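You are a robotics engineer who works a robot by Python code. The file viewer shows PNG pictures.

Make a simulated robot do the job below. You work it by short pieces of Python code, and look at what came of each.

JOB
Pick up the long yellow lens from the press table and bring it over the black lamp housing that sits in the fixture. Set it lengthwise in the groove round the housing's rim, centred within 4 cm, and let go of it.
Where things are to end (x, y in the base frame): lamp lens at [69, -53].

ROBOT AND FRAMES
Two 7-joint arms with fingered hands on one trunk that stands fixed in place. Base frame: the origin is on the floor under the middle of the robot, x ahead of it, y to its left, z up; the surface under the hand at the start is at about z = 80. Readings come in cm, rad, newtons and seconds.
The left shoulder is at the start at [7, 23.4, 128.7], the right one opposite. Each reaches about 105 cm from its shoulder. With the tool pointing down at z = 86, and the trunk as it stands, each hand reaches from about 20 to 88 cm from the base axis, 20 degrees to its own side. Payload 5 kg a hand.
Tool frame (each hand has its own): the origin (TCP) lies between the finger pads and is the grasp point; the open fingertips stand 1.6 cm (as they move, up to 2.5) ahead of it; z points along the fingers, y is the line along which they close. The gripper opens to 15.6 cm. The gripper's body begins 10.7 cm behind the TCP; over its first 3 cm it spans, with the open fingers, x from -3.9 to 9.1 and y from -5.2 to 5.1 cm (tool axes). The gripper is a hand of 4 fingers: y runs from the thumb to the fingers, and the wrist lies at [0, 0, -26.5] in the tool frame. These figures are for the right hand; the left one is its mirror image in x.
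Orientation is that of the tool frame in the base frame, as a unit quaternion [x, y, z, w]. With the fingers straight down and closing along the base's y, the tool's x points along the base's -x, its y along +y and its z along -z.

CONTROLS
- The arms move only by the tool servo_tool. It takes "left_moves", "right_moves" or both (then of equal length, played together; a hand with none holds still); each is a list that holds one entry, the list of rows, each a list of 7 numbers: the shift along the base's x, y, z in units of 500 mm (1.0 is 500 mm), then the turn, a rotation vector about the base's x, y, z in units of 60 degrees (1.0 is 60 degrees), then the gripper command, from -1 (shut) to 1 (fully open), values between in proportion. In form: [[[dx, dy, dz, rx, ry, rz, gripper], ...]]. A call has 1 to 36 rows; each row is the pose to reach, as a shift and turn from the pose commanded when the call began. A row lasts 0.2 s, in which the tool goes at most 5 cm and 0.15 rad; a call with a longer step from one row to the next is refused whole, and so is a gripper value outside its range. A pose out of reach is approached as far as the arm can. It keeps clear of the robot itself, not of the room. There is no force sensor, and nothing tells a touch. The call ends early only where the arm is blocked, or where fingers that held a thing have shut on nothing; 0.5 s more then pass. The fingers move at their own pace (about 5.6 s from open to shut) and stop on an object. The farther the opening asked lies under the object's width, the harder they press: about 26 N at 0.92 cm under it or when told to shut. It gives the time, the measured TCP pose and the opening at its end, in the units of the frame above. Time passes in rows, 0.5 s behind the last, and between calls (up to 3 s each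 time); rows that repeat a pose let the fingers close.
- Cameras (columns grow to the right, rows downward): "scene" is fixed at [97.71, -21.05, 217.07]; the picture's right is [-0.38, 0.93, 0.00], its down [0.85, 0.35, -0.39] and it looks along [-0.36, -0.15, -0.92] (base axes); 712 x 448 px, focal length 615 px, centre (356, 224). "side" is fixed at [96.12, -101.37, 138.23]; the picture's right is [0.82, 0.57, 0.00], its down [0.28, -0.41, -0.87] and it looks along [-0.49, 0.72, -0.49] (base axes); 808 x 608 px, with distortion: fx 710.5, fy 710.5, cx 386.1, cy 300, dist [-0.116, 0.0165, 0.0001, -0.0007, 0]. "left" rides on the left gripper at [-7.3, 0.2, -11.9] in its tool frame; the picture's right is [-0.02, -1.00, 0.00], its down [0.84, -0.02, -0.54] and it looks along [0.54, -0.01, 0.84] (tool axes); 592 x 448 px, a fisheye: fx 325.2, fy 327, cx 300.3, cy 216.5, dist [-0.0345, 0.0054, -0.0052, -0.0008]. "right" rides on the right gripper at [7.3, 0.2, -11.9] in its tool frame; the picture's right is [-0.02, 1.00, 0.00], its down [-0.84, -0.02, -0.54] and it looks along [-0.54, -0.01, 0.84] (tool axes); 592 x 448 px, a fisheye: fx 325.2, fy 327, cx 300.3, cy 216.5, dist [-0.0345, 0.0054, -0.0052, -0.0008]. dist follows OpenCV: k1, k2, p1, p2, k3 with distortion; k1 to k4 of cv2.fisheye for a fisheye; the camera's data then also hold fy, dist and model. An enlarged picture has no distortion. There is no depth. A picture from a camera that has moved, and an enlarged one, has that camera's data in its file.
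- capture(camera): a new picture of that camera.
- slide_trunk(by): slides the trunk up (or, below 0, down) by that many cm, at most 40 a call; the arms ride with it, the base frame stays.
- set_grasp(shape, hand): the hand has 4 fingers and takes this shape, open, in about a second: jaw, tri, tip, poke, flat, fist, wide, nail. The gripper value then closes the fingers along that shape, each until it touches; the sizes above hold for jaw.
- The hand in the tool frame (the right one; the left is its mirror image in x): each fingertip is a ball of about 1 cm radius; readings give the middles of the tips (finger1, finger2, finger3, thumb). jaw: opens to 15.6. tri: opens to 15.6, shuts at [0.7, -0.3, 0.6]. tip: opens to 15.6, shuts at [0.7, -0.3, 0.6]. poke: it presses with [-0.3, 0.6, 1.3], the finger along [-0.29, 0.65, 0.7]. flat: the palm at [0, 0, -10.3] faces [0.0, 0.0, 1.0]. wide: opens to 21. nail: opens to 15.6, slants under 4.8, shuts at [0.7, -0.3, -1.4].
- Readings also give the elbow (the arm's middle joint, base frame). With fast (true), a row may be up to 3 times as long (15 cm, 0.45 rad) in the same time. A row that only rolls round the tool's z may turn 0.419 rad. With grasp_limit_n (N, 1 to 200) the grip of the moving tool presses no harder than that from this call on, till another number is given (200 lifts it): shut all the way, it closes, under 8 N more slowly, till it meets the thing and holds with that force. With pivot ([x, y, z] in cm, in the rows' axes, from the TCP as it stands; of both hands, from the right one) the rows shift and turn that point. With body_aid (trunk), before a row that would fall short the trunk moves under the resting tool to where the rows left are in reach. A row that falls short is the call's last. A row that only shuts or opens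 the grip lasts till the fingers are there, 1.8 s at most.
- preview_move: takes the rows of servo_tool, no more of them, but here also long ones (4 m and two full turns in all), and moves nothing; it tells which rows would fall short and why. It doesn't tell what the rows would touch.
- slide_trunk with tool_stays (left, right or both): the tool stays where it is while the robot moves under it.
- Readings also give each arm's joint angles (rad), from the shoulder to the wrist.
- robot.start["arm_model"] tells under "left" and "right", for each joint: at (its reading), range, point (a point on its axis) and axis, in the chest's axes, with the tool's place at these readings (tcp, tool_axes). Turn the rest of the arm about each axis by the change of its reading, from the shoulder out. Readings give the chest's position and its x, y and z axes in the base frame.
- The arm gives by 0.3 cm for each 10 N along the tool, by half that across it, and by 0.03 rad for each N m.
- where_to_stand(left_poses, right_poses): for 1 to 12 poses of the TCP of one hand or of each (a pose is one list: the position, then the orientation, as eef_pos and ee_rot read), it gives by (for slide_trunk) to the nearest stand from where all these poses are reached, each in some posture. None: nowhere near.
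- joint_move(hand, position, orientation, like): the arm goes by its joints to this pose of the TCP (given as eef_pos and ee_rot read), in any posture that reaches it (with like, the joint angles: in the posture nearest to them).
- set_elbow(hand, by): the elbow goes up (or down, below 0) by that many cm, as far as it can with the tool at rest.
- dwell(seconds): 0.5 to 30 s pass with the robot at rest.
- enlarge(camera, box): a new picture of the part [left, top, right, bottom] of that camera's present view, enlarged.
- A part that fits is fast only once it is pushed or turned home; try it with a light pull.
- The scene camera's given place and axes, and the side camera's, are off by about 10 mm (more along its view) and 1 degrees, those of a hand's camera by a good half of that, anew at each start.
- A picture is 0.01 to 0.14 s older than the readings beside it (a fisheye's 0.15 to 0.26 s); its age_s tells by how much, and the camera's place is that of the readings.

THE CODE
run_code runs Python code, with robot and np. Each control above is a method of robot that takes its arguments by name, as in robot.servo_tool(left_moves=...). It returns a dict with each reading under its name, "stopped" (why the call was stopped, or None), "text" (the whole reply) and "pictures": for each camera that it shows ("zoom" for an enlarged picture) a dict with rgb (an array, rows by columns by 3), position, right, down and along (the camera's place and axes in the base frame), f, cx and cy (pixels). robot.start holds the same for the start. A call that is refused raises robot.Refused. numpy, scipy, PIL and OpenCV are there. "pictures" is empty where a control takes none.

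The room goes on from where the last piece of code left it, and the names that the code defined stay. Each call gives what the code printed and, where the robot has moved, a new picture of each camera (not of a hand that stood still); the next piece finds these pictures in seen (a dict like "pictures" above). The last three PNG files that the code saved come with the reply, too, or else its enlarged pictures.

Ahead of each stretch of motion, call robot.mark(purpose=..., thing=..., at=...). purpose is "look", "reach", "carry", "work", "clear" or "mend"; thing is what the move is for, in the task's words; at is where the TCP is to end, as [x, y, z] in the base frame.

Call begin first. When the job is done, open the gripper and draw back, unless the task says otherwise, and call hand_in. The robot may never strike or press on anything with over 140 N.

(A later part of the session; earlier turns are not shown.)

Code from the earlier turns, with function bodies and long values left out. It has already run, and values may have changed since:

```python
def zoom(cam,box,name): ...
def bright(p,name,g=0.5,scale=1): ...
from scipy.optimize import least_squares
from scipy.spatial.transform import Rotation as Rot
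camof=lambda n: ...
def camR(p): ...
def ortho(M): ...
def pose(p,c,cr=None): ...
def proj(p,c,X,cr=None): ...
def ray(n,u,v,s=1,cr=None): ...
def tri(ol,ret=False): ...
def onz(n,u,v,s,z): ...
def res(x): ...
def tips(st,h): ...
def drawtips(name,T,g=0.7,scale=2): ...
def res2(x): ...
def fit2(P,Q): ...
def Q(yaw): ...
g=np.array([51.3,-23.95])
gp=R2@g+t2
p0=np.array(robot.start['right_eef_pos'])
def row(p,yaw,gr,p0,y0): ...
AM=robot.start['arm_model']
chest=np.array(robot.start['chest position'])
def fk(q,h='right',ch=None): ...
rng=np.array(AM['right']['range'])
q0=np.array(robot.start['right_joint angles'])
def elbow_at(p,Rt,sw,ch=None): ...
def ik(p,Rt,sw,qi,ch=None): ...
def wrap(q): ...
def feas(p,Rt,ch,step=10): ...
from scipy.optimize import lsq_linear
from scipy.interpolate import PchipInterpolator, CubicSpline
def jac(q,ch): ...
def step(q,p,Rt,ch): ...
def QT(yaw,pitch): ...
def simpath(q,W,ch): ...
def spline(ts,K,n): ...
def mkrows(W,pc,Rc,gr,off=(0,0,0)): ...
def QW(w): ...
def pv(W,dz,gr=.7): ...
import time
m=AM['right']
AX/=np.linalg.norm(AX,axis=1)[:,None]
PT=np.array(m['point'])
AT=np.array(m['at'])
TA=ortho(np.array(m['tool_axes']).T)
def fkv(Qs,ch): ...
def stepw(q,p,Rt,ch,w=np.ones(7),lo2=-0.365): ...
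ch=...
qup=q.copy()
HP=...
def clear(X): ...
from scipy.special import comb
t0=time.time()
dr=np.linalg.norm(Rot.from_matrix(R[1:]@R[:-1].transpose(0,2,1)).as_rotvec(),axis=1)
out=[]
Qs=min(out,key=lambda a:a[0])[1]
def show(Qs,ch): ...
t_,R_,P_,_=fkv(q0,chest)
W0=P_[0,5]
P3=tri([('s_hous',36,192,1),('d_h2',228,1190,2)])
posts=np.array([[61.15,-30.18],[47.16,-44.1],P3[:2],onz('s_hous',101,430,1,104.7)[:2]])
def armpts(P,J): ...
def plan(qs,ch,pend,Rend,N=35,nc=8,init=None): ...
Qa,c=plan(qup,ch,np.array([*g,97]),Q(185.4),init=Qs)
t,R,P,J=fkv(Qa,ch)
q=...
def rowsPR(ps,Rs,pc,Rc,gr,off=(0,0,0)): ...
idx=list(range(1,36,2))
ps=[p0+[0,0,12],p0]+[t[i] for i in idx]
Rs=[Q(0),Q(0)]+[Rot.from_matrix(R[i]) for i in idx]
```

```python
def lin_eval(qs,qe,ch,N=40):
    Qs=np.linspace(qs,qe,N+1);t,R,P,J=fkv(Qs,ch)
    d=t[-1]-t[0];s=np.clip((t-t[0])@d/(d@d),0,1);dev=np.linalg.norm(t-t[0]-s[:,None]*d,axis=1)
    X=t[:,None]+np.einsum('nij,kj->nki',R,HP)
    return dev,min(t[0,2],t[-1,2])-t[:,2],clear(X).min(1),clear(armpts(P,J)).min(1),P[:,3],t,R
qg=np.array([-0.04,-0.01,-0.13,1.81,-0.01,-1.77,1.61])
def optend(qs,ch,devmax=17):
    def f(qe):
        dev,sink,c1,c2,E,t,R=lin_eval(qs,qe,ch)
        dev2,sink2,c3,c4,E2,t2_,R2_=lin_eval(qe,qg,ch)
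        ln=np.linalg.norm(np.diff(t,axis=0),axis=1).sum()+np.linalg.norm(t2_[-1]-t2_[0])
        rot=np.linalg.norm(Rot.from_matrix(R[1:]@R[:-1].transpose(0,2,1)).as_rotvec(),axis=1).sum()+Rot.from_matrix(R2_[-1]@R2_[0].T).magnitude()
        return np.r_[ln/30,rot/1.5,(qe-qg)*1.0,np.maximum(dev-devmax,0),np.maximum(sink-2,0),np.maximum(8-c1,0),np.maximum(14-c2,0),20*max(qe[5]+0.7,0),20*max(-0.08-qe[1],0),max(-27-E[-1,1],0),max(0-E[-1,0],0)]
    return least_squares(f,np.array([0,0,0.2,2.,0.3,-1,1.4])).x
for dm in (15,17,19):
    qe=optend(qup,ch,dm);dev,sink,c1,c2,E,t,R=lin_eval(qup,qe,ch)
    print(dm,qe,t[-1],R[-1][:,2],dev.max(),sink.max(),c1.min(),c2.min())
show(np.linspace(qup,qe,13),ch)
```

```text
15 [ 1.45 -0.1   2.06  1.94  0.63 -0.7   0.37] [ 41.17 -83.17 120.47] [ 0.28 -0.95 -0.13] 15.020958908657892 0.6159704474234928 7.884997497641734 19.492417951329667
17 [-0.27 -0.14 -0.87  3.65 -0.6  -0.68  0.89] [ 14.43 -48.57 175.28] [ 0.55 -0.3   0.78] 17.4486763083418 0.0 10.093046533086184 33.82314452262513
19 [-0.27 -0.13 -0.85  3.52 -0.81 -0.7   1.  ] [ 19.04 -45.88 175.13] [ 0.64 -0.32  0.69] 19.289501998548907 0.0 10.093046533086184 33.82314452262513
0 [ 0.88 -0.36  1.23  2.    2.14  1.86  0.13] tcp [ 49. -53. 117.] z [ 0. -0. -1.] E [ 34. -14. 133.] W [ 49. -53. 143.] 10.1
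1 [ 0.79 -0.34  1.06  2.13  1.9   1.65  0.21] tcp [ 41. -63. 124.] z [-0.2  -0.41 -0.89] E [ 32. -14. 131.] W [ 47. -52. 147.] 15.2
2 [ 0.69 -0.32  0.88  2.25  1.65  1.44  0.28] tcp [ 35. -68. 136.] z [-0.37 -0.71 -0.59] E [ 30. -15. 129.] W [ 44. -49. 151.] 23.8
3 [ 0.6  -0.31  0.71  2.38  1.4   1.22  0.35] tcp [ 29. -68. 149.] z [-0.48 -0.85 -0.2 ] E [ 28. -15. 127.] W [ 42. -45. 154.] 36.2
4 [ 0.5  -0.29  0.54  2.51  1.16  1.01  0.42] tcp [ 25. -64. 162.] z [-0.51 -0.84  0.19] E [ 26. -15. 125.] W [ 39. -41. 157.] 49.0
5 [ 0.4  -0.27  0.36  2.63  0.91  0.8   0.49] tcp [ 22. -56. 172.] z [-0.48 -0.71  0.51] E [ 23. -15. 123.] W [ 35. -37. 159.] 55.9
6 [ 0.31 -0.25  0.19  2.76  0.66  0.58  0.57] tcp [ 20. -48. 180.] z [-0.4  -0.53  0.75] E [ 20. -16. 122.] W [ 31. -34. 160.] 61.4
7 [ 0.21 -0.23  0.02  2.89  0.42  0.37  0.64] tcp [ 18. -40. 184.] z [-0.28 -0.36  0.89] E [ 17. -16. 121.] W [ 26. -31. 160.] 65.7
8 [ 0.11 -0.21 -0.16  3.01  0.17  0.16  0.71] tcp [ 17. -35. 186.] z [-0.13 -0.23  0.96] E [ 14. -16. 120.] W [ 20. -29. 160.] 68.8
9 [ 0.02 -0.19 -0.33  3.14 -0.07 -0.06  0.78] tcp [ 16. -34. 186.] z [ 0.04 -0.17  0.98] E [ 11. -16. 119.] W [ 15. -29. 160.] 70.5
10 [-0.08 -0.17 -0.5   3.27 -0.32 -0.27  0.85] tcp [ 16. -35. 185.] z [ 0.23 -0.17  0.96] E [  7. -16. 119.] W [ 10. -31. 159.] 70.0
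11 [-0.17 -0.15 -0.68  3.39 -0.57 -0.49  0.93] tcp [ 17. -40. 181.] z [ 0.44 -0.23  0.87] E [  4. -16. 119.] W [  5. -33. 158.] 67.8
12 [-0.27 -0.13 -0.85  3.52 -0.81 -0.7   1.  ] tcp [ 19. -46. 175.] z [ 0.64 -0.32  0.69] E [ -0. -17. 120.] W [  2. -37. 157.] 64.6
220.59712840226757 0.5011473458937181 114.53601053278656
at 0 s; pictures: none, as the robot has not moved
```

```python
def plan(qs,ch,pend,Rend,init,N=36,nc=10,smin=0.10):
    s=np.linspace(0,1,N+1);B=np.stack([comb(nc,k)*s**k*(1-s)**(nc-k) for k in range(nc+1)],1)
    def path(x): return B@np.vstack([qs,x.reshape(-1,7)])
    def f(x):
        Qs=path(x);t,R,P,J=fkv(Qs,ch);dq=np.diff(Qs,axis=0)
        Qm=(Qs[1:]+Qs[:-1])/2
        Jm=fkv(Qm,ch)[3];nl=np.linalg.svd(Jm)[2][:,-1];nl=nl*(nl*dq).sum(1)[:,None]
        dr=Rot.from_matrix(R[1:]@R[:-1].transpose(0,2,1)).as_rotvec();dt=np.diff(t,axis=0)
        X=t[:,None]+np.einsum('nij,kj->nki',R,HP)
        E=P[:,3];need=np.interp(s,[0,.85,1],[8,8,3.5])[:,None]
        ds=np.hypot(Qm[:,4]-np.pi/2,Qm[:,5]*1.3)
        return np.r_[dt.ravel()/4,dr.ravel()/0.07,dq.ravel()/0.2,nl.ravel()/0.01,np.diff(dt,axis=0).ravel()/1.5,np.diff(dr,axis=0).ravel()/0.06,
          (t[-1]-pend)*5,Rot.from_matrix(R[-1]@Rend.as_matrix().T).as_rotvec()*200,dt[-1,:2]*1.0,dr[-1]*15,
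          3*np.maximum(need-clear(X),0).ravel(),3*np.maximum(14-clear(armpts(P,J)),0).ravel(),
          60*np.maximum(np.minimum(qs[1]+0.5*s,-0.08)-Qs[:,1],0),2*np.maximum(-27-E[:,1],0),2*np.maximum(2-E[:,0],0),
          60*np.maximum(np.abs(Qs[:,5])-1.9,0),(E[-1,1]+22.5)*0.5,60*np.maximum(smin-ds,0)]
    si=np.linspace(0,1,len(init));Qi=PchipInterpolator(si,init)(s)
    x0=np.linalg.lstsq(B,Qi,rcond=None)[0][1:]
    so=least_squares(f,x0.ravel(),max_nfev=200);return path(so.x),so.cost
def test(Qa,qs,ch,off=(0,0,-25)):
    t,R,P,J=fkv(Qa,ch)
    for w in [np.ones(7),np.array([2,2,1.5,1.5,1,1,1.]),np.array([3,3,3,3,1,1,1.]),np.array([1,1,1,1,2,2,2.])]:
        q=qs.copy();lg=[]
        for i in range(1,len(t)):
            q,e=stepw(q,t[i],Rot.from_matrix(R[i]),ch,w);lg.append(q)
        lg=np.array(lg);print(w,q,'elbow ymin',fkv(lg,ch)[2][:,3,1].min())
    idx=list(range(2,len(t),2))
    ps=[p0+[0,0,12],p0] if off[2] else [];Rs=[Q(0),Q(0)] if off[2] else []
    ps+=[t[i] for i in idx];Rs+=[Rot.from_matrix(R[i]) for i in idx]
    for w in [[*g,84.8,5.4],[51.3,-23.5,98,5.4],[55,-23.5,108,20],[61,-31,112,62],[67,-45,112,105],[*gp,111,132.6],[*gp,102,132.6]]:
        ps.append(w[:3]);Rs.append(Q(w[3]+180))
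    print(len(ps),robot.preview_move(right_moves=[rowsPR(ps,Rs,p0,Q(0),.7,off)])['text'])
iA=np.array([qup,[.6,-.25,.8,1.6,2.5,.5,0],[.3,-.1,.6,1.7,2.2,-.5,.3],[0,0,.4,2,.9,-.9,1.2],qg])
iB=np.array([qup,[.6,-.2,.7,1.5,1.6,1.1,.6],[.1,-.05,.4,1.6,.7,.4,1.2],[-.1,0,.3,2,.3,-.8,1.5],qg])
cands={}
for nm,ini in (('A',iA),('B',iB)):
    Qa,c=plan(qup,ch,np.array([*g,97]),Q(185.4),ini,smin=0.85);print(nm,c);show(Qa[::2],ch);test(Qa,qup,ch);cands[nm]=Qa
```

```text
A 116.94092323821397
0 [ 0.88 -0.36  1.23  2.    2.14  1.86  0.13] tcp [ 49. -53. 117.] z [ 0. -0. -1.] E [ 34. -14. 133.] W [ 49. -53. 143.] 10.1
1 [ 0.84 -0.33  1.22  1.97  2.32  1.56  0.13] tcp [ 53. -61. 118.] z [ 0.17 -0.28 -0.95] E [ 33. -15. 132.] W [ 49. -54. 143.] 10.2
2 [ 0.77 -0.3   1.21  1.89  2.48  1.2   0.15] tcp [ 58. -68. 119.] z [ 0.3  -0.53 -0.79] E [ 32. -16. 130.] W [ 50. -54. 140.] 8.7
3 [ 0.68 -0.28  1.17  1.78  2.53  0.79  0.25] tcp [ 62. -73. 120.] z [ 0.37 -0.75 -0.55] E [ 30. -17. 128.] W [ 52. -53. 135.] 8.0
4 [ 0.61 -0.25  1.14  1.66  2.49  0.39  0.38] tcp [ 65. -75. 121.] z [ 0.41 -0.87 -0.27] E [ 28. -18. 126.] W [ 54. -52. 128.] 8.3
5 [ 0.58 -0.22  1.15  1.54  2.43  0.03  0.44] tcp [ 67. -76. 123.] z [ 0.47 -0.89  0.  ] E [ 27. -19. 125.] W [ 55. -52. 123.] 10.0
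6 [ 0.58 -0.19  1.17  1.45  2.36 -0.27  0.39] tcp [ 69. -74. 126.] z [ 0.52 -0.83  0.23] E [ 27. -20. 125.] W [ 55. -52. 120.] 12.2
7 [ 0.58 -0.17  1.16  1.4   2.29 -0.49  0.28] tcp [ 71. -71. 129.] z [ 0.56 -0.72  0.41] E [ 27. -21. 125.] W [ 56. -53. 118.] 14.2
8 [ 0.54 -0.15  1.09  1.42  2.19 -0.63  0.18] tcp [ 72. -68. 133.] z [ 0.63 -0.56  0.53] E [ 26. -21. 124.] W [ 56. -53. 118.] 14.9
9 [ 0.42 -0.11  0.97  1.5   2.07 -0.68  0.16] tcp [ 73. -63. 134.] z [ 0.74 -0.37  0.56] E [ 23. -22. 122.] W [ 53. -53. 119.] 15.4
10 [ 0.24 -0.06  0.83  1.65  1.9  -0.68  0.25] tcp [ 72. -58. 132.] z [ 0.86 -0.18  0.47] E [ 18. -24. 120.] W [ 49. -54. 119.] 15.0
11 [ 0.05 -0.    0.69  1.81  1.68 -0.65  0.45] tcp [ 70. -53. 128.] z [ 0.95 -0.02  0.3 ] E [ 11. -26. 119.] W [ 45. -53. 120.] 14.4
12 [-0.11  0.04  0.59  1.96  1.41 -0.66  0.68] tcp [ 68. -49. 125.] z [0.99 0.09 0.1 ] E [  6. -27. 118.] W [ 42. -51. 123.] 14.6
13 [-0.2   0.06  0.5   2.09  1.1  -0.74  0.92] tcp [ 66. -45. 123.] z [ 0.98  0.16 -0.11] E [  3. -27. 119.] W [ 40. -49. 126.] 14.1
14 [-0.23  0.04  0.39  2.19  0.74 -0.92  1.14] tcp [ 64. -40. 120.] z [ 0.92  0.18 -0.35] E [  2. -26. 119.] W [ 40. -45. 129.] 11.8
15 [-0.23  0.03  0.23  2.25  0.38 -1.16  1.33] tcp [ 61. -35. 117.] z [ 0.78  0.13 -0.61] E [  2. -25. 119.] W [ 40. -39. 133.] 9.2
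16 [-0.22  0.02  0.04  2.25  0.1  -1.44  1.5 ] tcp [ 57. -30. 112.] z [ 0.56  0.06 -0.83] E [  2. -24. 119.] W [ 42. -32. 134.] 6.8
17 [-0.16  0.01 -0.1   2.1  -0.01 -1.68  1.59] tcp [ 53. -26. 105.] z [ 0.26  0.02 -0.96] E [  5. -24. 118.] W [ 46. -27. 131.] 5.1
18 [-0.04  0.01 -0.14  1.82  0.   -1.77  1.62] tcp [ 51. -24.  97.] z [ 0.  0. -1.] E [  9. -23. 118.] W [ 51. -24. 123.] 4.6
303.3578879242892 0.33265069261747776 109.40200845441753
[1. 1. 1. 1. 1. 1. 1.] [-0.04  0.1  -0.2   1.83  0.09 -1.77  1.7 ] elbow ymin -29.752694306116428
[2.  2.  1.5 1.5 1.  1.  1. ] [-0.03 -0.17 -0.03  1.79 -0.18 -1.76  1.47] elbow ymin -24.54987423277775
[3. 3. 3. 3. 1. 1. 1.] [-0.01 -0.31  0.07  1.76 -0.31 -1.73  1.35] elbow ymin -22.853228270541912
[1. 1. 1. 1. 2. 2. 2.] [-0.02  0.33 -0.34  1.87  0.31 -1.73  1.89] elbow ymin -39.82877878070322
27 right hand would fall short: row 16 (row 16: the arm would meet the robot's body; short by 4.6 cm and 5.096 rad; another posture of the arm reaches the last pose; with body_aid the robot looks for a place from which the rows are in reach)
right fingertips at the last pose, as now bent (base frame): [[74.7, -46.6, 76.4], [77.7, -49.8, 76.4], [64.9, -61.6, 76.4], [61.9, -58.4, 76.4]]
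B 122.87184817504152
0 [ 0.88 -0.36  1.23  2.    2.14  1.86  0.13] tcp [ 49. -53. 117.] z [ 0. -0. -1.] E [ 34. -14. 133.] W [ 49. -53. 143.] 10.1
1 [ 0.88 -0.34  1.17  1.82  2.17  1.53  0.38] tcp [ 58. -59. 116.] z [ 0.08 -0.28 -0.96] E [ 34. -15. 133.] W [ 55. -51. 142.] 9.0
2 [ 0.86 -0.31  1.06  1.65  2.06  1.26  0.66] tcp [ 65. -63. 118.] z [ 0.1  -0.55 -0.83] E [ 34. -16. 132.] W [ 62. -48. 140.] 8.5
3 [ 0.84 -0.26  0.95  1.49  1.91  1.06  0.9 ] tcp [ 71. -64. 120.] z [ 0.14 -0.74 -0.66] E [ 34. -17. 132.] W [ 67. -44. 137.] 8.2
4 [ 0.77 -0.24  0.83  1.39  1.74  0.92  1.14] tcp [ 74. -64. 120.] z [ 0.19 -0.87 -0.46] E [ 33. -17. 130.] W [ 69. -41. 133.] 8.0
5 [ 0.65 -0.23  0.67  1.4   1.54  0.83  1.37] tcp [ 75. -63. 123.] z [ 0.24 -0.95 -0.21] E [ 30. -18. 127.] W [ 68. -38. 128.] 9.8
6 [ 0.48 -0.2   0.49  1.48  1.32  0.79  1.58] tcp [ 73. -61. 127.] z [ 0.31 -0.95  0.08] E [ 26. -18. 124.] W [ 65. -36. 125.] 13.9
7 [ 0.3  -0.14  0.31  1.59  1.11  0.76  1.72] tcp [ 72. -56. 131.] z [ 0.42 -0.84  0.34] E [ 20. -20. 121.] W [ 61. -34. 122.] 16.8
8 [ 0.13 -0.05  0.18  1.69  0.96  0.7   1.78] tcp [ 71. -51. 133.] z [ 0.55 -0.67  0.5 ] E [ 15. -22. 119.] W [ 57. -34. 120.] 16.9
9 [-0.    0.04  0.12  1.77  0.88  0.57  1.74] tcp [ 71. -47. 133.] z [ 0.7  -0.48  0.53] E [ 10. -25. 118.] W [ 52. -35. 119.] 15.2
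10 [-0.1   0.09  0.11  1.86  0.82  0.36  1.65] tcp [ 72. -44. 131.] z [ 0.84 -0.3   0.45] E [  7. -27. 118.] W [ 49. -36. 119.] 14.4
11 [-0.15  0.09  0.12  1.97  0.73  0.06  1.56] tcp [ 72. -39. 130.] z [ 0.95 -0.11  0.3 ] E [  5. -27. 118.] W [ 47. -36. 122.] 15.4
12 [-0.19  0.03  0.1   2.09  0.56 -0.29  1.52] tcp [ 72. -32. 128.] z [0.99 0.06 0.08] E [  4. -25. 118.] W [ 45. -34. 126.] 16.6
13 [-0.21 -0.05  0.04  2.21  0.33 -0.64  1.56] tcp [ 69. -27. 126.] z [ 0.97  0.15 -0.18] E [  3. -22. 119.] W [ 43. -31. 131.] 16.2
14 [-0.23 -0.08 -0.04  2.29  0.09 -0.97  1.64] tcp [ 65. -25. 122.] z [ 0.88  0.13 -0.46] E [  2. -20. 119.] W [ 41. -28. 134.] 11.8
15 [-0.24 -0.07 -0.08  2.29 -0.05 -1.27  1.69] tcp [ 60. -25. 117.] z [ 0.71  0.05 -0.71] E [  2. -21. 119.] W [ 41. -27. 135.] 8.0
16 [-0.2  -0.01 -0.08  2.2  -0.05 -1.53  1.66] tcp [ 55. -27. 110.] z [ 0.45  0.01 -0.89] E [  3. -23. 118.] W [ 43. -27. 133.] 6.9
17 [-0.11  0.02 -0.08  2.04  0.04 -1.74  1.59] tcp [ 52. -26. 104.] z [ 0.18  0.05 -0.98] E [  6. -24. 118.] W [ 48. -27. 130.] 5.1
18 [-0.04  0.02 -0.15  1.82  0.01 -1.77  1.63] tcp [ 51. -24.  97.] z [ 0.  0. -1.] E [  9. -24. 118.] W [ 51. -24. 123.] 4.6
302.8769322076989 0.3264581982298415 110.02506333181866
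[1. 1. 1. 1. 1. 1. 1.] [-0.04 -0.05 -0.11  1.81 -0.05 -1.77  1.57] elbow ymin -27.48793936658189
[2.  2.  1.5 1.5 1.  1.  1. ] [ 0.1   0.64 -0.58  1.91  0.58 -1.61  2.13] elbow ymin -47.09750895772304
[3. 3. 3. 3. 1. 1. 1.] [ 0.08  0.62 -0.56  1.91  0.57 -1.62  2.12] elbow ymin -47.969149118217125
[1. 1. 1. 1. 2. 2. 2.] [-0.   -0.35  0.38  1.87  2.81  1.72 -2.12] elbow ymin -58.602132065648654
27 right hand would fall short: row 19 (row 19: the arm would meet the robot's body; short by 5.2 cm and 4.835 rad; another posture of the arm reaches the last pose; with body_aid the robot looks for a place from which the rows are in reach)
right fingertips at the last pose, as now bent (base frame): [[74.7, -46.6, 76.4], [77.7, -49.8, 76.4], [64.9, -61.6, 76.4], [61.9, -58.4, 76.4]]
at 0 s; pictures: scene, side
```

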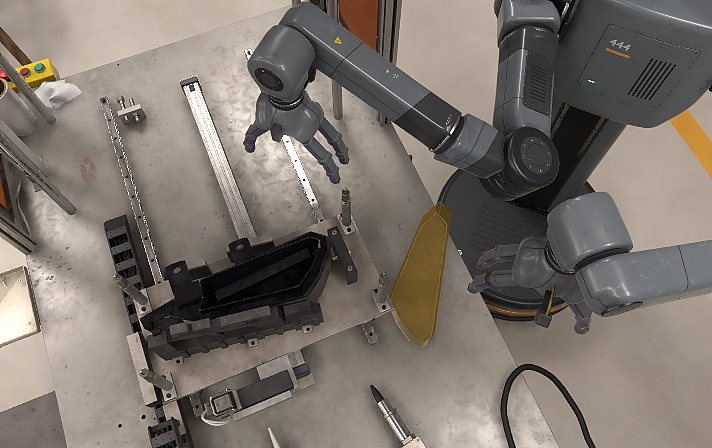

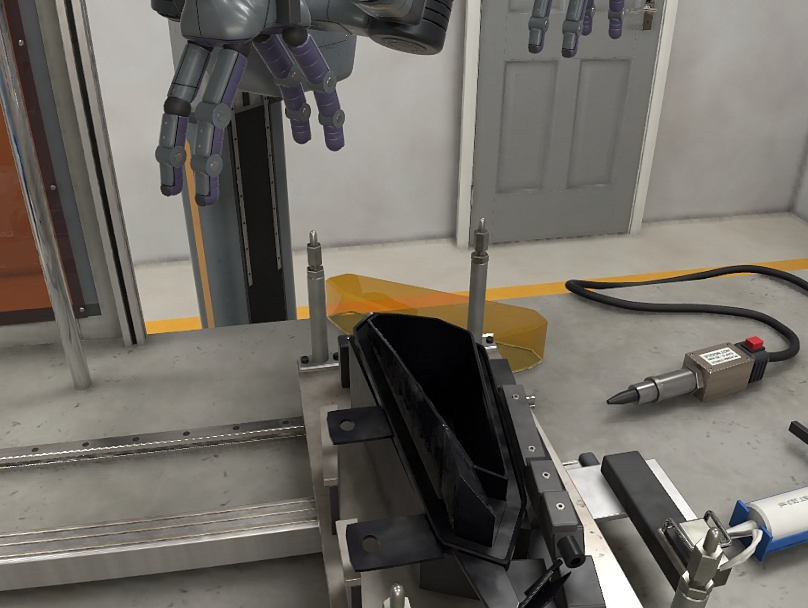

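```python
def planU(qs,ch,pend,Rend,init,N=24,nc=8,j2e=-0.29):
    s=np.linspace(0,1,N+1);B=np.stack([comb(nc,k)*s**k*(1-s)**(nc-k) for k in range(nc+1)],1)
    def path(x): return B@np.vstack([qs,x.reshape(-1,7)])
    def f(x):
        Qs=path(x);t,R,P,J=fkv(Qs,ch);dq=np.diff(Qs,axis=0)
        Qm=(Qs[1:]+Qs[:-1])/2
        Jm=fkv(Qm,ch)[3];nl=np.linalg.svd(Jm)[2][:,-1];nl=nl*(nl*dq).sum(1)[:,None]
        dr=Rot.from_matrix(R[1:]@R[:-1].transpose(0,2,1)).as_rotvec();dt=np.diff(t,axis=0)
        X=t[:,None]+np.einsum('nij,kj->nki',R,HP)
        need=np.interp(s,[0,.8,1],[6,6,3.5])[:,None]
        return np.r_[dt.ravel()/4,dr.ravel()/0.1,dq.ravel()/0.2,nl.ravel()/0.003,np.diff(dt,axis=0).ravel()/1.5,np.diff(dr,axis=0).ravel()/0.06,
          (t[-1]-pend)*5,Rot.from_matrix(R[-1]@Rend.as_matrix().T).as_rotvec()*400,
          3*np.maximum(need-clear(X),0).ravel(),3*np.maximum(14-clear(armpts(P,J)),0).ravel(),
          200*np.maximum(np.minimum(qs[1]+0.5*s,j2e)-Qs[:,1],0),
          60*np.maximum(np.abs(Qs[:,5])-1.95,0),200*np.maximum(Qs[:,4]-2.85,0)]
    si=np.linspace(0,1,len(init));Qi=PchipInterpolator(si,init)(s)
    x0=np.linalg.lstsq(B,Qi,rcond=None)[0][1:]
    so=least_squares(f,x0.ravel(),max_nfev=200);return path(so.x),so.cost
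for roll,j2e in ((0,-.30),(-8,-.2)):
    Re=QW([0,0,0,5.4,0,roll])
    Qu,c=planU(qup,ch,np.array([*g,97]),Re,np.array([qup,[.5,-.25,.7,1.6,2.3,1.5,.3],[0,-.3,.38,1.86,2.85,1.7,1.0]]),j2e=j2e);print(c);show(Qu[::3],ch)
    t,R,P,J=fkv(Qu,ch)
    ps=[p0+[0,0,12],p0]+list(t[1:])+[[*g,91],[*g,84.8]];Rs=[Q(0),Q(0)]+[Rot.from_matrix(r_) for r_ in R[1:]]+[Re,Re]
    print(len(ps),robot.preview_move(right_moves=[rowsPR(ps,Rs,p0,Q(0),.7,(0,0,-25))])['text'])
```

```text
46.663056975414214
0 [ 0.88 -0.36  1.23  2.    2.14  1.86  0.13] tcp [ 49. -53. 117.] z [ 0. -0. -1.] E [ 34. -14. 133.] W [ 49. -53. 143.] 10.1
1 [ 0.89 -0.3   1.13  2.36  2.15  1.94 -0.12] tcp [ 40. -59. 131.] z [ 0.14 -0.24 -0.96] E [ 35. -16. 133.] W [ 36. -53. 156.] 23.4
2 [ 0.83 -0.28  0.82  2.64  1.99  1.95 -0.19] tcp [ 33. -57. 143.] z [ 0.16 -0.52 -0.84] E [ 34. -16. 132.] W [ 29. -43. 165.] 34.4
3 [ 0.6  -0.3   0.36  2.8   1.78  1.94 -0.01] tcp [ 33. -51. 149.] z [ 0.15 -0.71 -0.68] E [ 29. -14. 127.] W [ 29. -32. 167.] 38.2
4 [ 0.22 -0.28 -0.04  2.82  1.7   1.95  0.42] tcp [ 36. -43. 146.] z [ 0.18 -0.78 -0.61] E [ 18. -14. 121.] W [ 32. -22. 162.] 34.1
5 [-0.19 -0.22 -0.25  2.74  1.83  1.88  0.96] tcp [ 40. -35. 134.] z [ 0.22 -0.76 -0.61] E [  4. -15. 119.] W [ 34. -15. 150.] 25.4
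6 [-0.45 -0.22 -0.2   2.57  2.16  1.63  1.32] tcp [ 43. -29. 119.] z [ 0.31 -0.63 -0.71] E [ -5. -15. 121.] W [ 35. -12. 137.] 16.3
7 [-0.38 -0.28  0.06  2.28  2.58  1.48  1.26] tcp [ 47. -27. 105.] z [ 0.28 -0.38 -0.88] E [ -3. -14. 121.] W [ 40. -17. 128.] 7.7
8 [-0.01 -0.3   0.35  1.86  2.85  1.74  1.06] tcp [ 51. -24.  97.] z [-0. -0. -1.] E [ 10. -14. 120.] W [ 51. -24. 123.] 4.5
114.02382863877834 0.4953503679051717 105.02551490082652
28 right hand would fall short: row 7, 8, 9, 10, 11, 12, 13, 14, 15, 16, 17, 18, 19, 20, 21, 22, 23, 24, 25, 26, 27, 28 (row 7: joint 4, 6 at its end (1 is at the shoulder); short by 2.4 cm and 0.052 rad; another posture of the arm reaches the last pose; with body_aid the robot looks for a place from which the rows are in reach)
right fingertips at the last pose, as now bent (base frame): [[48.2, -15.5, 59.2], [52.6, -15.1, 59.2], [54.2, -32.4, 59.2], [49.8, -32.8, 59.2]]
50.95052693783484
0 [ 0.88 -0.36  1.23  2.    2.14  1.86  0.13] tcp [ 49. -53. 117.] z [ 0. -0. -1.] E [ 34. -14. 133.] W [ 49. -53. 143.] 10.1
1 [ 0.9  -0.28  1.14  2.37  2.17  1.93 -0.11] tcp [ 39. -60. 131.] z [ 0.15 -0.26 -0.95] E [ 35. -17. 133.] W [ 35. -53. 157.] 24.3
2 [ 0.87 -0.2   0.86  2.63  2.02  1.95 -0.2 ] tcp [ 32. -59. 145.] z [ 0.16 -0.56 -0.82] E [ 35. -19. 133.] W [ 27. -45. 167.] 36.8
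3 [ 0.66 -0.2   0.41  2.79  1.81  1.94 -0.02] tcp [ 31. -53. 152.] z [ 0.13 -0.76 -0.63] E [ 31. -18. 128.] W [ 27. -33. 169.] 41.4
4 [ 0.27 -0.18 -0.02  2.84  1.71  1.95  0.44] tcp [ 35. -44. 149.] z [ 0.18 -0.83 -0.52] E [ 19. -17. 121.] W [ 31. -22. 163.] 36.4
5 [-0.17 -0.11 -0.29  2.78  1.8   1.91  1.04] tcp [ 40. -36. 137.] z [ 0.26 -0.81 -0.53] E [  4. -19. 119.] W [ 33. -14. 151.] 26.9
6 [-0.46 -0.08 -0.3   2.61  2.08  1.69  1.49] tcp [ 42. -29. 121.] z [ 0.35 -0.69 -0.63] E [ -6. -20. 121.] W [ 33. -10. 138.] 17.8
7 [-0.43 -0.15 -0.07  2.32  2.51  1.51  1.48] tcp [ 46. -25. 106.] z [ 0.32 -0.45 -0.83] E [ -4. -18. 121.] W [ 38. -13. 128.] 10.3
8 [-0.05 -0.2   0.2   1.86  2.81  1.73  1.2 ] tcp [ 51. -24.  97.] z [ 0.   -0.14 -0.99] E [  9. -17. 119.] W [ 51. -20. 123.] 4.9
124.06984884601333 0.5019210566255118 113.16488793332945
28 right hand would fall short: row 7, 8, 9, 10, 11, 12, 13, 14, 15, 16, 17, 18, 19, 20, 21, 22, 23, 24, 25, 26, 27, 28 (row 7: joint 4, 6 at its end (1 is at the shoulder); short by 2.7 cm and 0.052 rad; another posture of the arm reaches the last pose; with body_aid the robot looks for a place from which the rows are in reach)
right fingertips at the last pose, as now bent (base frame): [[48.2, -15.6, 58.0], [52.6, -15.2, 57.9], [54.2, -32.4, 60.4], [49.8, -32.8, 60.4]]
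at 0 s; pictures: scene, side
```

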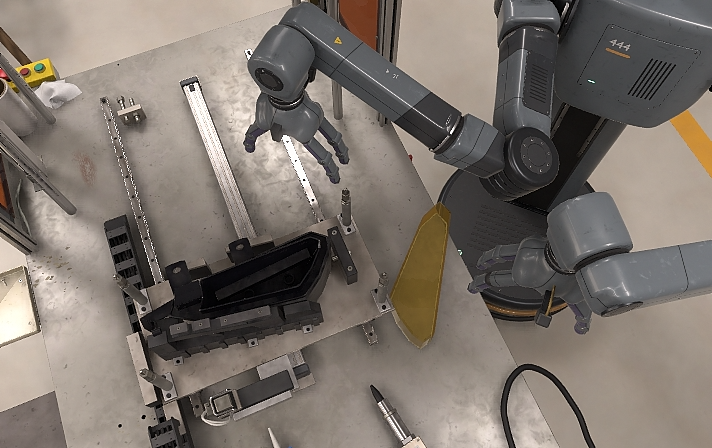

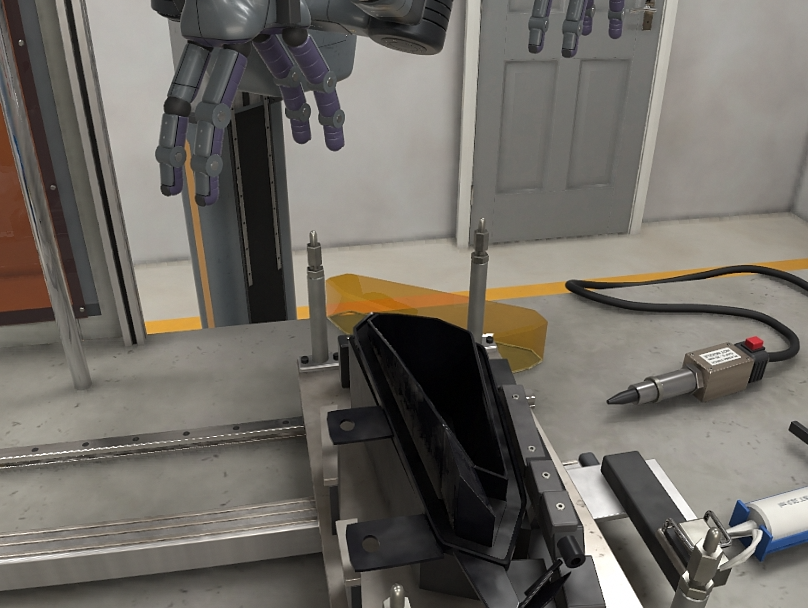

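```python
robot.mark(purpose="reach",thing="lamp lens",at=[51.3,-23.95,84.9])
st=robot.slide_trunk(by=25,tool_stays='right');print(st['text'])
```

```text
time_s: 1.9
left_eef_pos: [61.46, -5.56, 130.74]
left_ee_rot: [0.0, 1.0, 0.001, 0.0]
left_width: 15.58
left_shape: jaw
left_fingertips: [[-2.26, 8.73, 0.58], [2.16, 8.81, 0.6], [2.19, -8.81, 0.62], [-2.23, -8.78, 0.65]]
left_joint angles: [1.855, 0.271, -1.494, 1.176, -1.372, 1.815, -0.63]
left_elbow: [40.05, 29.66, 146.4]
right_eef_pos: [48.83, -53.19, 116.74]
right_ee_rot: [0.0, 1.0, 0.0, 0.0]
right_width: 15.61
right_shape: jaw
right_fingertips: [[2.23, 8.73, 0.58], [-2.23, 8.76, 0.55], [-2.23, -8.7, 0.63], [2.25, -8.66, 0.58]]
right_joint angles: [1.332, -0.387, 1.208, 2.046, 1.651, 1.909, -0.033]
right_elbow: [39.95, -12.75, 129.55]
right hand out of reach, approached as far as the arm can: row 1
trunk travel left (down, up): [-75.0, 19.0]
chest position: [0.07, -0.02, 136.38]
chest axes: [[1.0, 0.0, -0.0003], [0.0, 1.0, 0.0003], [0.0003, -0.0003, 1.0]]
at 2 s; pictures: scene, left, side
```

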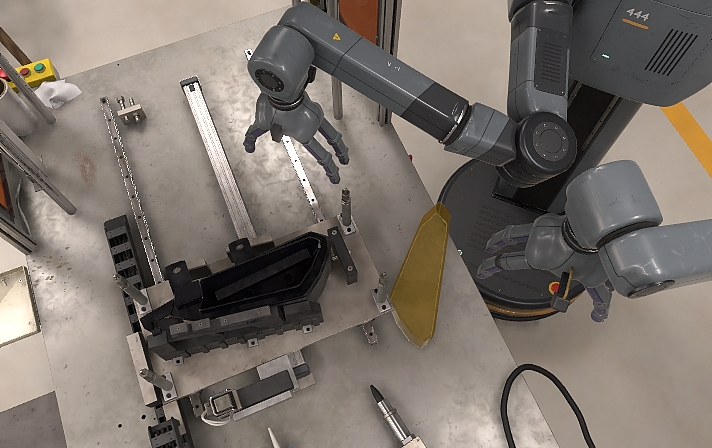

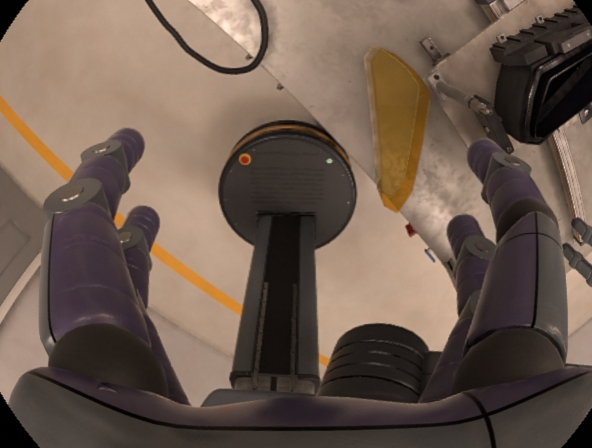

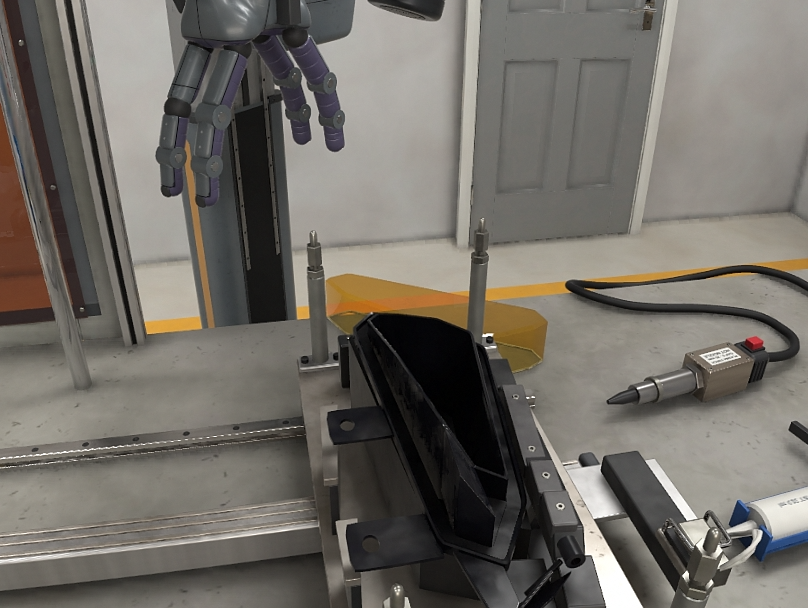

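```python
q1=np.array(st['right_joint angles']);ch1=np.array(st['chest position']);ch2=ch1+[0,0,18]
def slide_sim(q,dz,n=4):
    for _ in range(n):
        v=np.array([0,0,-dz/n/100,0,0,0]);k1=np.linalg.pinv(fkv(q,ch1)[3][0])@v
        q=q+np.linalg.pinv(fkv(q+k1/2,ch1)[3][0])@v
    return q
def bez(N,nc):
    s=np.linspace(0,1,N+1);return s,np.stack([comb(nc,k)*s**k*(1-s)**(nc-k) for k in range(nc+1)],1)
def segcost(Qs,ch,j2min,need,smin=0.75):
    t,R,P,J=fkv(Qs,ch);dq=np.diff(Qs,axis=0);Qm=(Qs[1:]+Qs[:-1])/2
    nl=np.linalg.svd(fkv(Qm,ch)[3])[2][:,-1];nl=nl*(nl*dq).sum(1)[:,None]
    dr=Rot.from_matrix(R[1:]@R[:-1].transpose(0,2,1)).as_rotvec();dt=np.diff(t,axis=0)
    X=t[:,None]+np.einsum('nij,kj->nki',R,HP);E=P[:,3]
    ds=np.hypot(Qm[:,4]-np.pi/2,Qm[:,5]*1.3)
    return np.r_[dt.ravel()/3.5,dr.ravel()/0.07,dq.ravel()/0.2,nl.ravel()/0.005,np.diff(dt,axis=0).ravel()/1.5,np.diff(dr,axis=0).ravel()/0.06,
      3*np.maximum(need[:,None]-clear(X),0).ravel(),3*np.maximum(14-clear(armpts(P,J)),0).ravel(),
      200*np.maximum(j2min-Qs[:,1],0),2*np.maximum(-27-E[:,1],0),2*np.maximum(2-E[:,0],0),
      60*np.maximum(np.abs(Qs[:,5])-1.92,0),60*np.maximum(Qs[:,4]-2.7,0),60*np.maximum(Qs[:,3]-2.35,0),60*np.maximum(smin-ds,0),
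      np.maximum(12-((X[...,0]-15.6)+(X[...,1]+47.7))*.7071,0).ravel()],t,R,E,dt,dr
s1,B1=bez(14,6);s2,B2=bez(22,7)
def unpack(x):
    Q1=B1@np.vstack([q1,x[:42].reshape(-1,7)]);qm=slide_sim(Q1[-1],18)
    return Q1,B2@np.vstack([qm,x[42:].reshape(-1,7)])
pend=np.array([*g,96.])
def f3(x):
    Q1,Q2=unpack(x)
    r1=segcost(Q1,ch1,np.minimum(q1[1]+0.3*s1,-0.25),np.full(len(s1),8.))[0]
    r2,t,R,E,dt,dr=segcost(Q2,ch2,np.minimum(-0.27+0.6*s2,-0.1),np.interp(s2,[0,.75,1],[8,8,3.5]))
    return np.r_[r1,r2,(t[-1]-pend)*5,Rot.from_matrix(R[-1]@Q(185.4).as_matrix().T).as_rotvec()*300,dt[-1,:2],dr[-1]*15,(E[-1,1]+21.5)*.7]
QA=cands['A'];sA=np.linspace(0,1,len(QA));fA=PchipInterpolator(sA,QA)
x0=np.r_[np.linalg.lstsq(B1,fA(s1*.38)+(q1-qup)*[1,1,1,1,1,1,1],rcond=None)[0][1:].ravel(),np.linalg.lstsq(B2,fA(.38+.62*s2),rcond=None)[0][1:].ravel()]
so=least_squares(f3,x0,max_nfev=200);print(so.cost)
Q1,Q2=unpack(so.x);show(Q1,ch1);show(Q2,ch2)
```

```text
101.85294340205108
0 [ 1.33 -0.39  1.21  2.05  1.65  1.91 -0.03] tcp [ 49. -53. 117.] z [ 0. -0. -1.] E [ 40. -13. 130.] W [ 49. -53. 143.] 10.1
1 [ 1.33 -0.37  1.18  1.96  1.69  1.82  0.  ] tcp [ 52. -56. 118.] z [ 0.02 -0.11 -0.99] E [ 40. -14. 129.] W [ 52. -53. 144.] 10.5
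2 [ 1.31 -0.34  1.15  1.89  1.73  1.72  0.02] tcp [ 56. -58. 119.] z [ 0.05 -0.23 -0.97] E [ 40. -14. 129.] W [ 54. -52. 145.] 12.2
3 [ 1.3  -0.32  1.12  1.83  1.77  1.62  0.04] tcp [ 59. -61. 120.] z [ 0.08 -0.34 -0.94] E [ 40. -15. 128.] W [ 57. -52. 145.] 12.3
4 [ 1.28 -0.3   1.09  1.76  1.8   1.52  0.05] tcp [ 61. -63. 121.] z [ 0.11 -0.44 -0.89] E [ 40. -16. 128.] W [ 59. -52. 145.] 12.4
5 [ 1.25 -0.27  1.07  1.71  1.83  1.41  0.07] tcp [ 64. -66. 122.] z [ 0.14 -0.54 -0.83] E [ 40. -17. 127.] W [ 60. -51. 144.] 12.5
6 [ 1.22 -0.26  1.04  1.67  1.87  1.29  0.07] tcp [ 67. -67. 123.] z [ 0.18 -0.63 -0.75] E [ 40. -17. 126.] W [ 62. -51. 143.] 12.6
7 [ 1.17 -0.25  1.02  1.65  1.92  1.17  0.06] tcp [ 69. -69. 124.] z [ 0.23 -0.71 -0.67] E [ 40. -17. 125.] W [ 63. -50. 141.] 12.6
8 [ 1.12 -0.25  1.    1.64  1.97  1.04  0.04] tcp [ 71. -70. 124.] z [ 0.29 -0.77 -0.57] E [ 39. -17. 123.] W [ 64. -49. 139.] 12.6
9 [ 1.06 -0.25  0.98  1.64  2.04  0.91  0.02] tcp [ 73. -70. 125.] z [ 0.35 -0.82 -0.46] E [ 38. -17. 121.] W [ 64. -48. 137.] 12.6
10 [ 0.99 -0.25  0.95  1.65  2.11  0.77 -0.01] tcp [ 75. -70. 125.] z [ 0.41 -0.85 -0.34] E [ 37. -17. 119.] W [ 64. -48. 134.] 12.7
11 [ 0.91 -0.24  0.92  1.65  2.17  0.64 -0.03] tcp [ 76. -70. 126.] z [ 0.46 -0.86 -0.22] E [ 36. -17. 117.] W [ 64. -47. 132.] 13.0
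12 [ 0.84 -0.23  0.89  1.63  2.22  0.51 -0.04] tcp [ 77. -69. 126.] z [ 0.51 -0.86 -0.1 ] E [ 34. -18. 115.] W [ 64. -46. 129.] 13.3
13 [ 0.78 -0.2   0.85  1.6   2.23  0.37 -0.02] tcp [ 79. -68. 126.] z [ 0.55 -0.84  0.03] E [ 33. -19. 113.] W [ 64. -46. 126.] 13.4
14 [ 0.74 -0.18  0.84  1.56  2.2   0.19  0.02] tcp [ 80. -67. 127.] z [ 0.58 -0.8   0.16] E [ 32. -20. 112.] W [ 65. -46. 122.] 13.1
108.11517485882973 0.15636113628758075 39.06492067849105
0 [ 0.89 -0.27  1.36  1.26  2.07 -0.36 -0.1 ] tcp [ 80. -67. 127.] z [ 0.58 -0.8   0.16] E [ 34. -17. 133.] W [ 65. -46. 122.] 13.1
1 [ 0.82 -0.24  1.32  1.24  2.05 -0.49 -0.09] tcp [ 80. -66. 127.] z [ 0.62 -0.73  0.29] E [ 33. -18. 131.] W [ 64. -47. 120.] 13.0
2 [ 0.73 -0.22  1.21  1.28  1.99 -0.55 -0.  ] tcp [ 80. -65. 128.] z [ 0.68 -0.63  0.37] E [ 31. -19. 129.] W [ 62. -48. 119.] 12.8
3 [ 0.63 -0.19  1.09  1.35  1.9  -0.56  0.13] tcp [ 79. -63. 129.] z [ 0.75 -0.53  0.4 ] E [ 29. -20. 127.] W [ 59. -49. 119.] 13.0
4 [ 0.52 -0.16  0.98  1.44  1.8  -0.56  0.27] tcp [ 79. -62. 129.] z [ 0.82 -0.42  0.39] E [ 26. -20. 125.] W [ 57. -51. 119.] 13.2
5 [ 0.42 -0.13  0.89  1.53  1.68 -0.56  0.42] tcp [ 77. -60. 129.] z [ 0.87 -0.32  0.36] E [ 23. -21. 123.] W [ 54. -51. 119.] 13.2
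6 [ 0.32 -0.11  0.81  1.62  1.56 -0.58  0.56] tcp [ 76. -58. 128.] z [ 0.92 -0.23  0.31] E [ 20. -22. 122.] W [ 52. -52. 120.] 13.3
7 [ 0.23 -0.09  0.76  1.7   1.43 -0.62  0.69] tcp [ 74. -56. 127.] z [ 0.96 -0.14  0.24] E [ 17. -23. 121.] W [ 49. -52. 121.] 13.3
8 [ 0.16 -0.08  0.71  1.78  1.29 -0.68  0.82] tcp [ 73. -54. 126.] z [ 0.99 -0.07  0.14] E [ 15. -23. 120.] W [ 47. -52. 122.] 13.6
9 [ 0.09 -0.07  0.67  1.86  1.15 -0.75  0.93] tcp [ 71. -52. 124.] z [1.   0.   0.04] E [ 13. -23. 120.] W [ 45. -52. 123.] 13.7
10 [ 0.04 -0.07  0.63  1.94  1.01 -0.83  1.03] tcp [ 69. -50. 123.] z [ 1.    0.06 -0.08] E [ 11. -23. 119.] W [ 43. -51. 125.] 12.7
11 [-0.01 -0.08  0.59  2.02  0.86 -0.92  1.13] tcp [ 68. -47. 122.] z [ 0.97  0.1  -0.21] E [ 10. -22. 119.] W [ 42. -50. 127.] 11.8
12 [-0.05 -0.09  0.53  2.09  0.72 -1.02  1.21] tcp [ 66. -45. 121.] z [ 0.94  0.12 -0.33] E [  8. -22. 119.] W [ 41. -48. 130.] 11.0
13 [-0.08 -0.1   0.46  2.15  0.58 -1.12  1.29] tcp [ 64. -42. 120.] z [ 0.88  0.14 -0.45] E [  7. -21. 119.] W [ 41. -46. 132.] 10.4
14 [-0.11 -0.1   0.38  2.21  0.45 -1.23  1.35] tcp [ 62. -39. 119.] z [ 0.82  0.14 -0.56] E [  6. -21. 119.] W [ 41. -43. 134.] 9.8
15 [-0.13 -0.1   0.3   2.24  0.33 -1.34  1.41] tcp [ 60. -36. 118.] z [ 0.74  0.14 -0.66] E [  6. -21. 119.] W [ 41. -40. 135.] 9.1
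16 [-0.15 -0.09  0.22  2.26  0.23 -1.44  1.45] tcp [ 58. -34. 116.] z [ 0.64  0.13 -0.75] E [  5. -21. 119.] W [ 41. -37. 136.] 8.0
17 [-0.16 -0.08  0.13  2.24  0.14 -1.53  1.49] tcp [ 57. -31. 114.] z [ 0.54  0.11 -0.84] E [  5. -21. 119.] W [ 42. -34. 136.] 7.5
18 [-0.16 -0.07  0.06  2.2   0.07 -1.61  1.52] tcp [ 55. -29. 111.] z [ 0.42  0.1  -0.9 ] E [  5. -21. 119.] W [ 44. -31. 135.] 7.3
19 [-0.14 -0.06 -0.01  2.13  0.02 -1.68  1.54] tcp [ 53. -27. 107.] z [ 0.3   0.07 -0.95] E [  5. -21. 119.] W [ 45. -29. 133.] 6.0
20 [-0.12 -0.05 -0.06  2.02 -0.02 -1.72  1.56] tcp [ 52. -25. 104.] z [ 0.18  0.05 -0.98] E [  6. -21. 119.] W [ 47. -27. 130.] 5.3
21 [-0.09 -0.04 -0.09  1.9  -0.04 -1.73  1.57] tcp [ 52. -24. 100.] z [ 0.08  0.02 -1.  ] E [  7. -21. 119.] W [ 49. -25. 126.] 5.1
22 [-0.05 -0.04 -0.11  1.77 -0.04 -1.73  1.58] tcp [ 51. -24.  96.] z [ 0.  0. -1.] E [  9. -22. 119.] W [ 51. -24. 122.] 4.2
169.91094377383914 0.16416370639303451 67.85909548703134
at 2 s; pictures: none, as the robot has not moved
```

```python
def f4(x):
    Q1,Q2=unpack(x)
    return np.r_[f3(x),80*max(2.28-Q2[0,4],0),80*max(Q2[0,5]+0.38,0)]
so=least_squares(f4,so.x,max_nfev=200);print(so.cost)
Q1,Q2=unpack(so.x);show(Q1[::2],ch1);show(Q2[::2],ch2)
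def resample(Qs,ch,dmax=4.2,rmax=0.135,ease=0.35):
    f=CubicSpline(np.linspace(0,1,len(Qs)),Qs);s=np.linspace(0,1,401);t,R,_,_=fkv(f(s),ch)
    c=np.maximum(np.linalg.norm(np.diff(t,axis=0),axis=1)/dmax,np.linalg.norm(Rot.from_matrix(R[1:]@R[:-1].transpose(0,2,1)).as_rotvec(),axis=1)/rmax)
    c=np.r_[0,np.cumsum(c)];n=int(np.ceil(c[-1]+1.7))
    v=np.ones(n);v[0]=v[-1]=.4;v[1]=v[-2]=.75;u=np.cumsum(v)/v.sum()*c[-1]
    t,R,_,_=fkv(f(np.interp(u,c,s)),ch);return list(t),[Rot.from_matrix(r_) for r_ in R]
ps1,Rs1=resample(Q1,ch1)
pc=fkv(q1,ch1)[0][0];Rc=Rot.from_matrix(fkv(q1,ch1)[1][0])
rows1=rowsPR(ps1,Rs1,pc,Rc,np.linspace(1,0.7,len(ps1)));print(len(rows1))
t,R,_,_=fkv(Q2,ch1)
ps=ps1+[ps1[-1]-[0,0,d] for d in (6,12,18)]+list(t[1:15]);Rs=Rs1+[Rs1[-1]]*3+[Rot.from_matrix(r_) for r_ in R[1:15]]
print(len(ps),robot.preview_move(right_moves=[rowsPR(ps,Rs,pc,Rc,.7)])['text'])
for qq in (Q1[-1],(Q1[-1]+Q2[0])/2,Q2[0],Q2[5]):
    J=fkv(qq,ch1)[3][0].copy();J[3:]/=.4;print(np.linalg.svd(J)[1])
```

```text
110.07744815784582
0 [ 1.33 -0.39  1.21  2.05  1.65  1.91 -0.03] tcp [ 49. -53. 117.] z [ 0. -0. -1.] E [ 40. -13. 130.] W [ 49. -53. 143.] 10.1
1 [ 1.32 -0.34  1.16  1.91  1.76  1.72  0.01] tcp [ 55. -59. 119.] z [ 0.08 -0.22 -0.97] E [ 40. -14. 129.] W [ 53. -53. 145.] 12.2
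2 [ 1.28 -0.29  1.13  1.82  1.88  1.5   0.02] tcp [ 61. -65. 121.] z [ 0.17 -0.44 -0.88] E [ 40. -16. 128.] W [ 56. -53. 144.] 12.2
3 [ 1.21 -0.26  1.1   1.76  2.    1.26  0.01] tcp [ 65. -69. 123.] z [ 0.26 -0.62 -0.74] E [ 40. -17. 126.] W [ 58. -53. 142.] 12.3
4 [ 1.11 -0.25  1.08  1.73  2.14  0.99 -0.02] tcp [ 69. -72. 125.] z [ 0.36 -0.76 -0.54] E [ 39. -18. 122.] W [ 59. -52. 139.] 12.6
5 [ 0.97 -0.25  1.03  1.72  2.28  0.7  -0.03] tcp [ 71. -73. 126.] z [ 0.44 -0.85 -0.29] E [ 37. -17. 118.] W [ 60. -51. 134.] 13.3
6 [ 0.83 -0.24  0.97  1.7   2.34  0.39  0.02] tcp [ 73. -72. 127.] z [ 0.48 -0.88 -0.02] E [ 34. -18. 114.] W [ 61. -49. 128.] 14.7
7 [ 0.78 -0.25  0.98  1.63  2.27  0.04  0.09] tcp [ 75. -70. 129.] z [ 0.5  -0.83  0.25] E [ 33. -17. 113.] W [ 62. -48. 122.] 15.5
107.54550663884056 0.2810725608676873 37.60937142470891
0 [ 0.81 -0.27  1.33  1.34  2.27 -0.41  0.03] tcp [ 75. -70. 129.] z [ 0.5  -0.83  0.25] E [ 33. -17. 131.] W [ 62. -48. 122.] 15.6
1 [ 0.67 -0.21  1.19  1.33  2.15 -0.58  0.03] tcp [ 76. -66. 130.] z [ 0.62 -0.66  0.43] E [ 30. -19. 128.] W [ 60. -49. 119.] 14.1
2 [ 0.47 -0.16  0.98  1.48  1.98 -0.59  0.17] tcp [ 76. -62. 131.] z [ 0.77 -0.43  0.47] E [ 24. -21. 124.] W [ 55. -51. 119.] 14.0
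3 [ 0.23 -0.08  0.79  1.66  1.76 -0.57  0.4 ] tcp [ 74. -58. 130.] z [ 0.9  -0.22  0.38] E [ 17. -23. 121.] W [ 50. -52. 120.] 13.8
4 [ 0.03 -0.02  0.65  1.83  1.51 -0.58  0.65] tcp [ 71. -53. 127.] z [ 0.98 -0.06  0.21] E [ 11. -25. 119.] W [ 45. -51. 121.] 13.6
5 [-0.11 -0.    0.56  1.98  1.22 -0.65  0.88] tcp [ 68. -48. 124.] z [1.   0.05 0.02] E [  6. -25. 119.] W [ 41. -50. 123.] 13.9
6 [-0.19 -0.03  0.47  2.12  0.89 -0.8   1.09] tcp [ 65. -43. 121.] z [ 0.97  0.12 -0.21] E [  3. -24. 119.] W [ 40. -47. 127.] 11.8
7 [-0.23 -0.06  0.35  2.22  0.55 -1.02  1.27] tcp [ 62. -38. 119.] z [ 0.88  0.14 -0.46] E [  2. -22. 119.] W [ 39. -42. 131.] 10.0
8 [-0.24 -0.07  0.18  2.28  0.24 -1.26  1.42] tcp [ 59. -33. 116.] z [ 0.72  0.11 -0.69] E [  2. -21. 120.] W [ 40. -36. 134.] 8.0
9 [-0.22 -0.06  0.02  2.23  0.02 -1.5   1.53] tcp [ 55. -29. 111.] z [ 0.49  0.06 -0.87] E [  3. -21. 119.] W [ 42. -30. 134.] 7.7
10 [-0.15 -0.05 -0.08  2.05 -0.04 -1.68  1.57] tcp [ 52. -25. 104.] z [ 0.22  0.03 -0.97] E [  5. -21. 119.] W [ 47. -26. 130.] 5.1
11 [-0.05 -0.03 -0.11  1.77 -0.04 -1.73  1.58] tcp [ 51. -24.  96.] z [ 0.  0. -1.] E [  9. -22. 119.] W [ 51. -24. 122.] 4.2
182.1896271092358 0.3644550633698131 69.22730478721887
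16
33 every row is in reach
right fingertips at the last pose, as now bent (base frame): [[64.3, -46.9, 100.4], [62.2, -46.1, 96.6], [61.4, -29.1, 100.2], [63.5, -29.8, 104.0]]
[1.96 1.77 1.35 0.41 0.24 0.11]
[1.95 1.78 1.38 0.43 0.25 0.11]
[1.94 1.78 1.41 0.45 0.28 0.12]
[1.83 1.76 1.45 0.43 0.28 0.13]
at 2 s; pictures: scene, side
```

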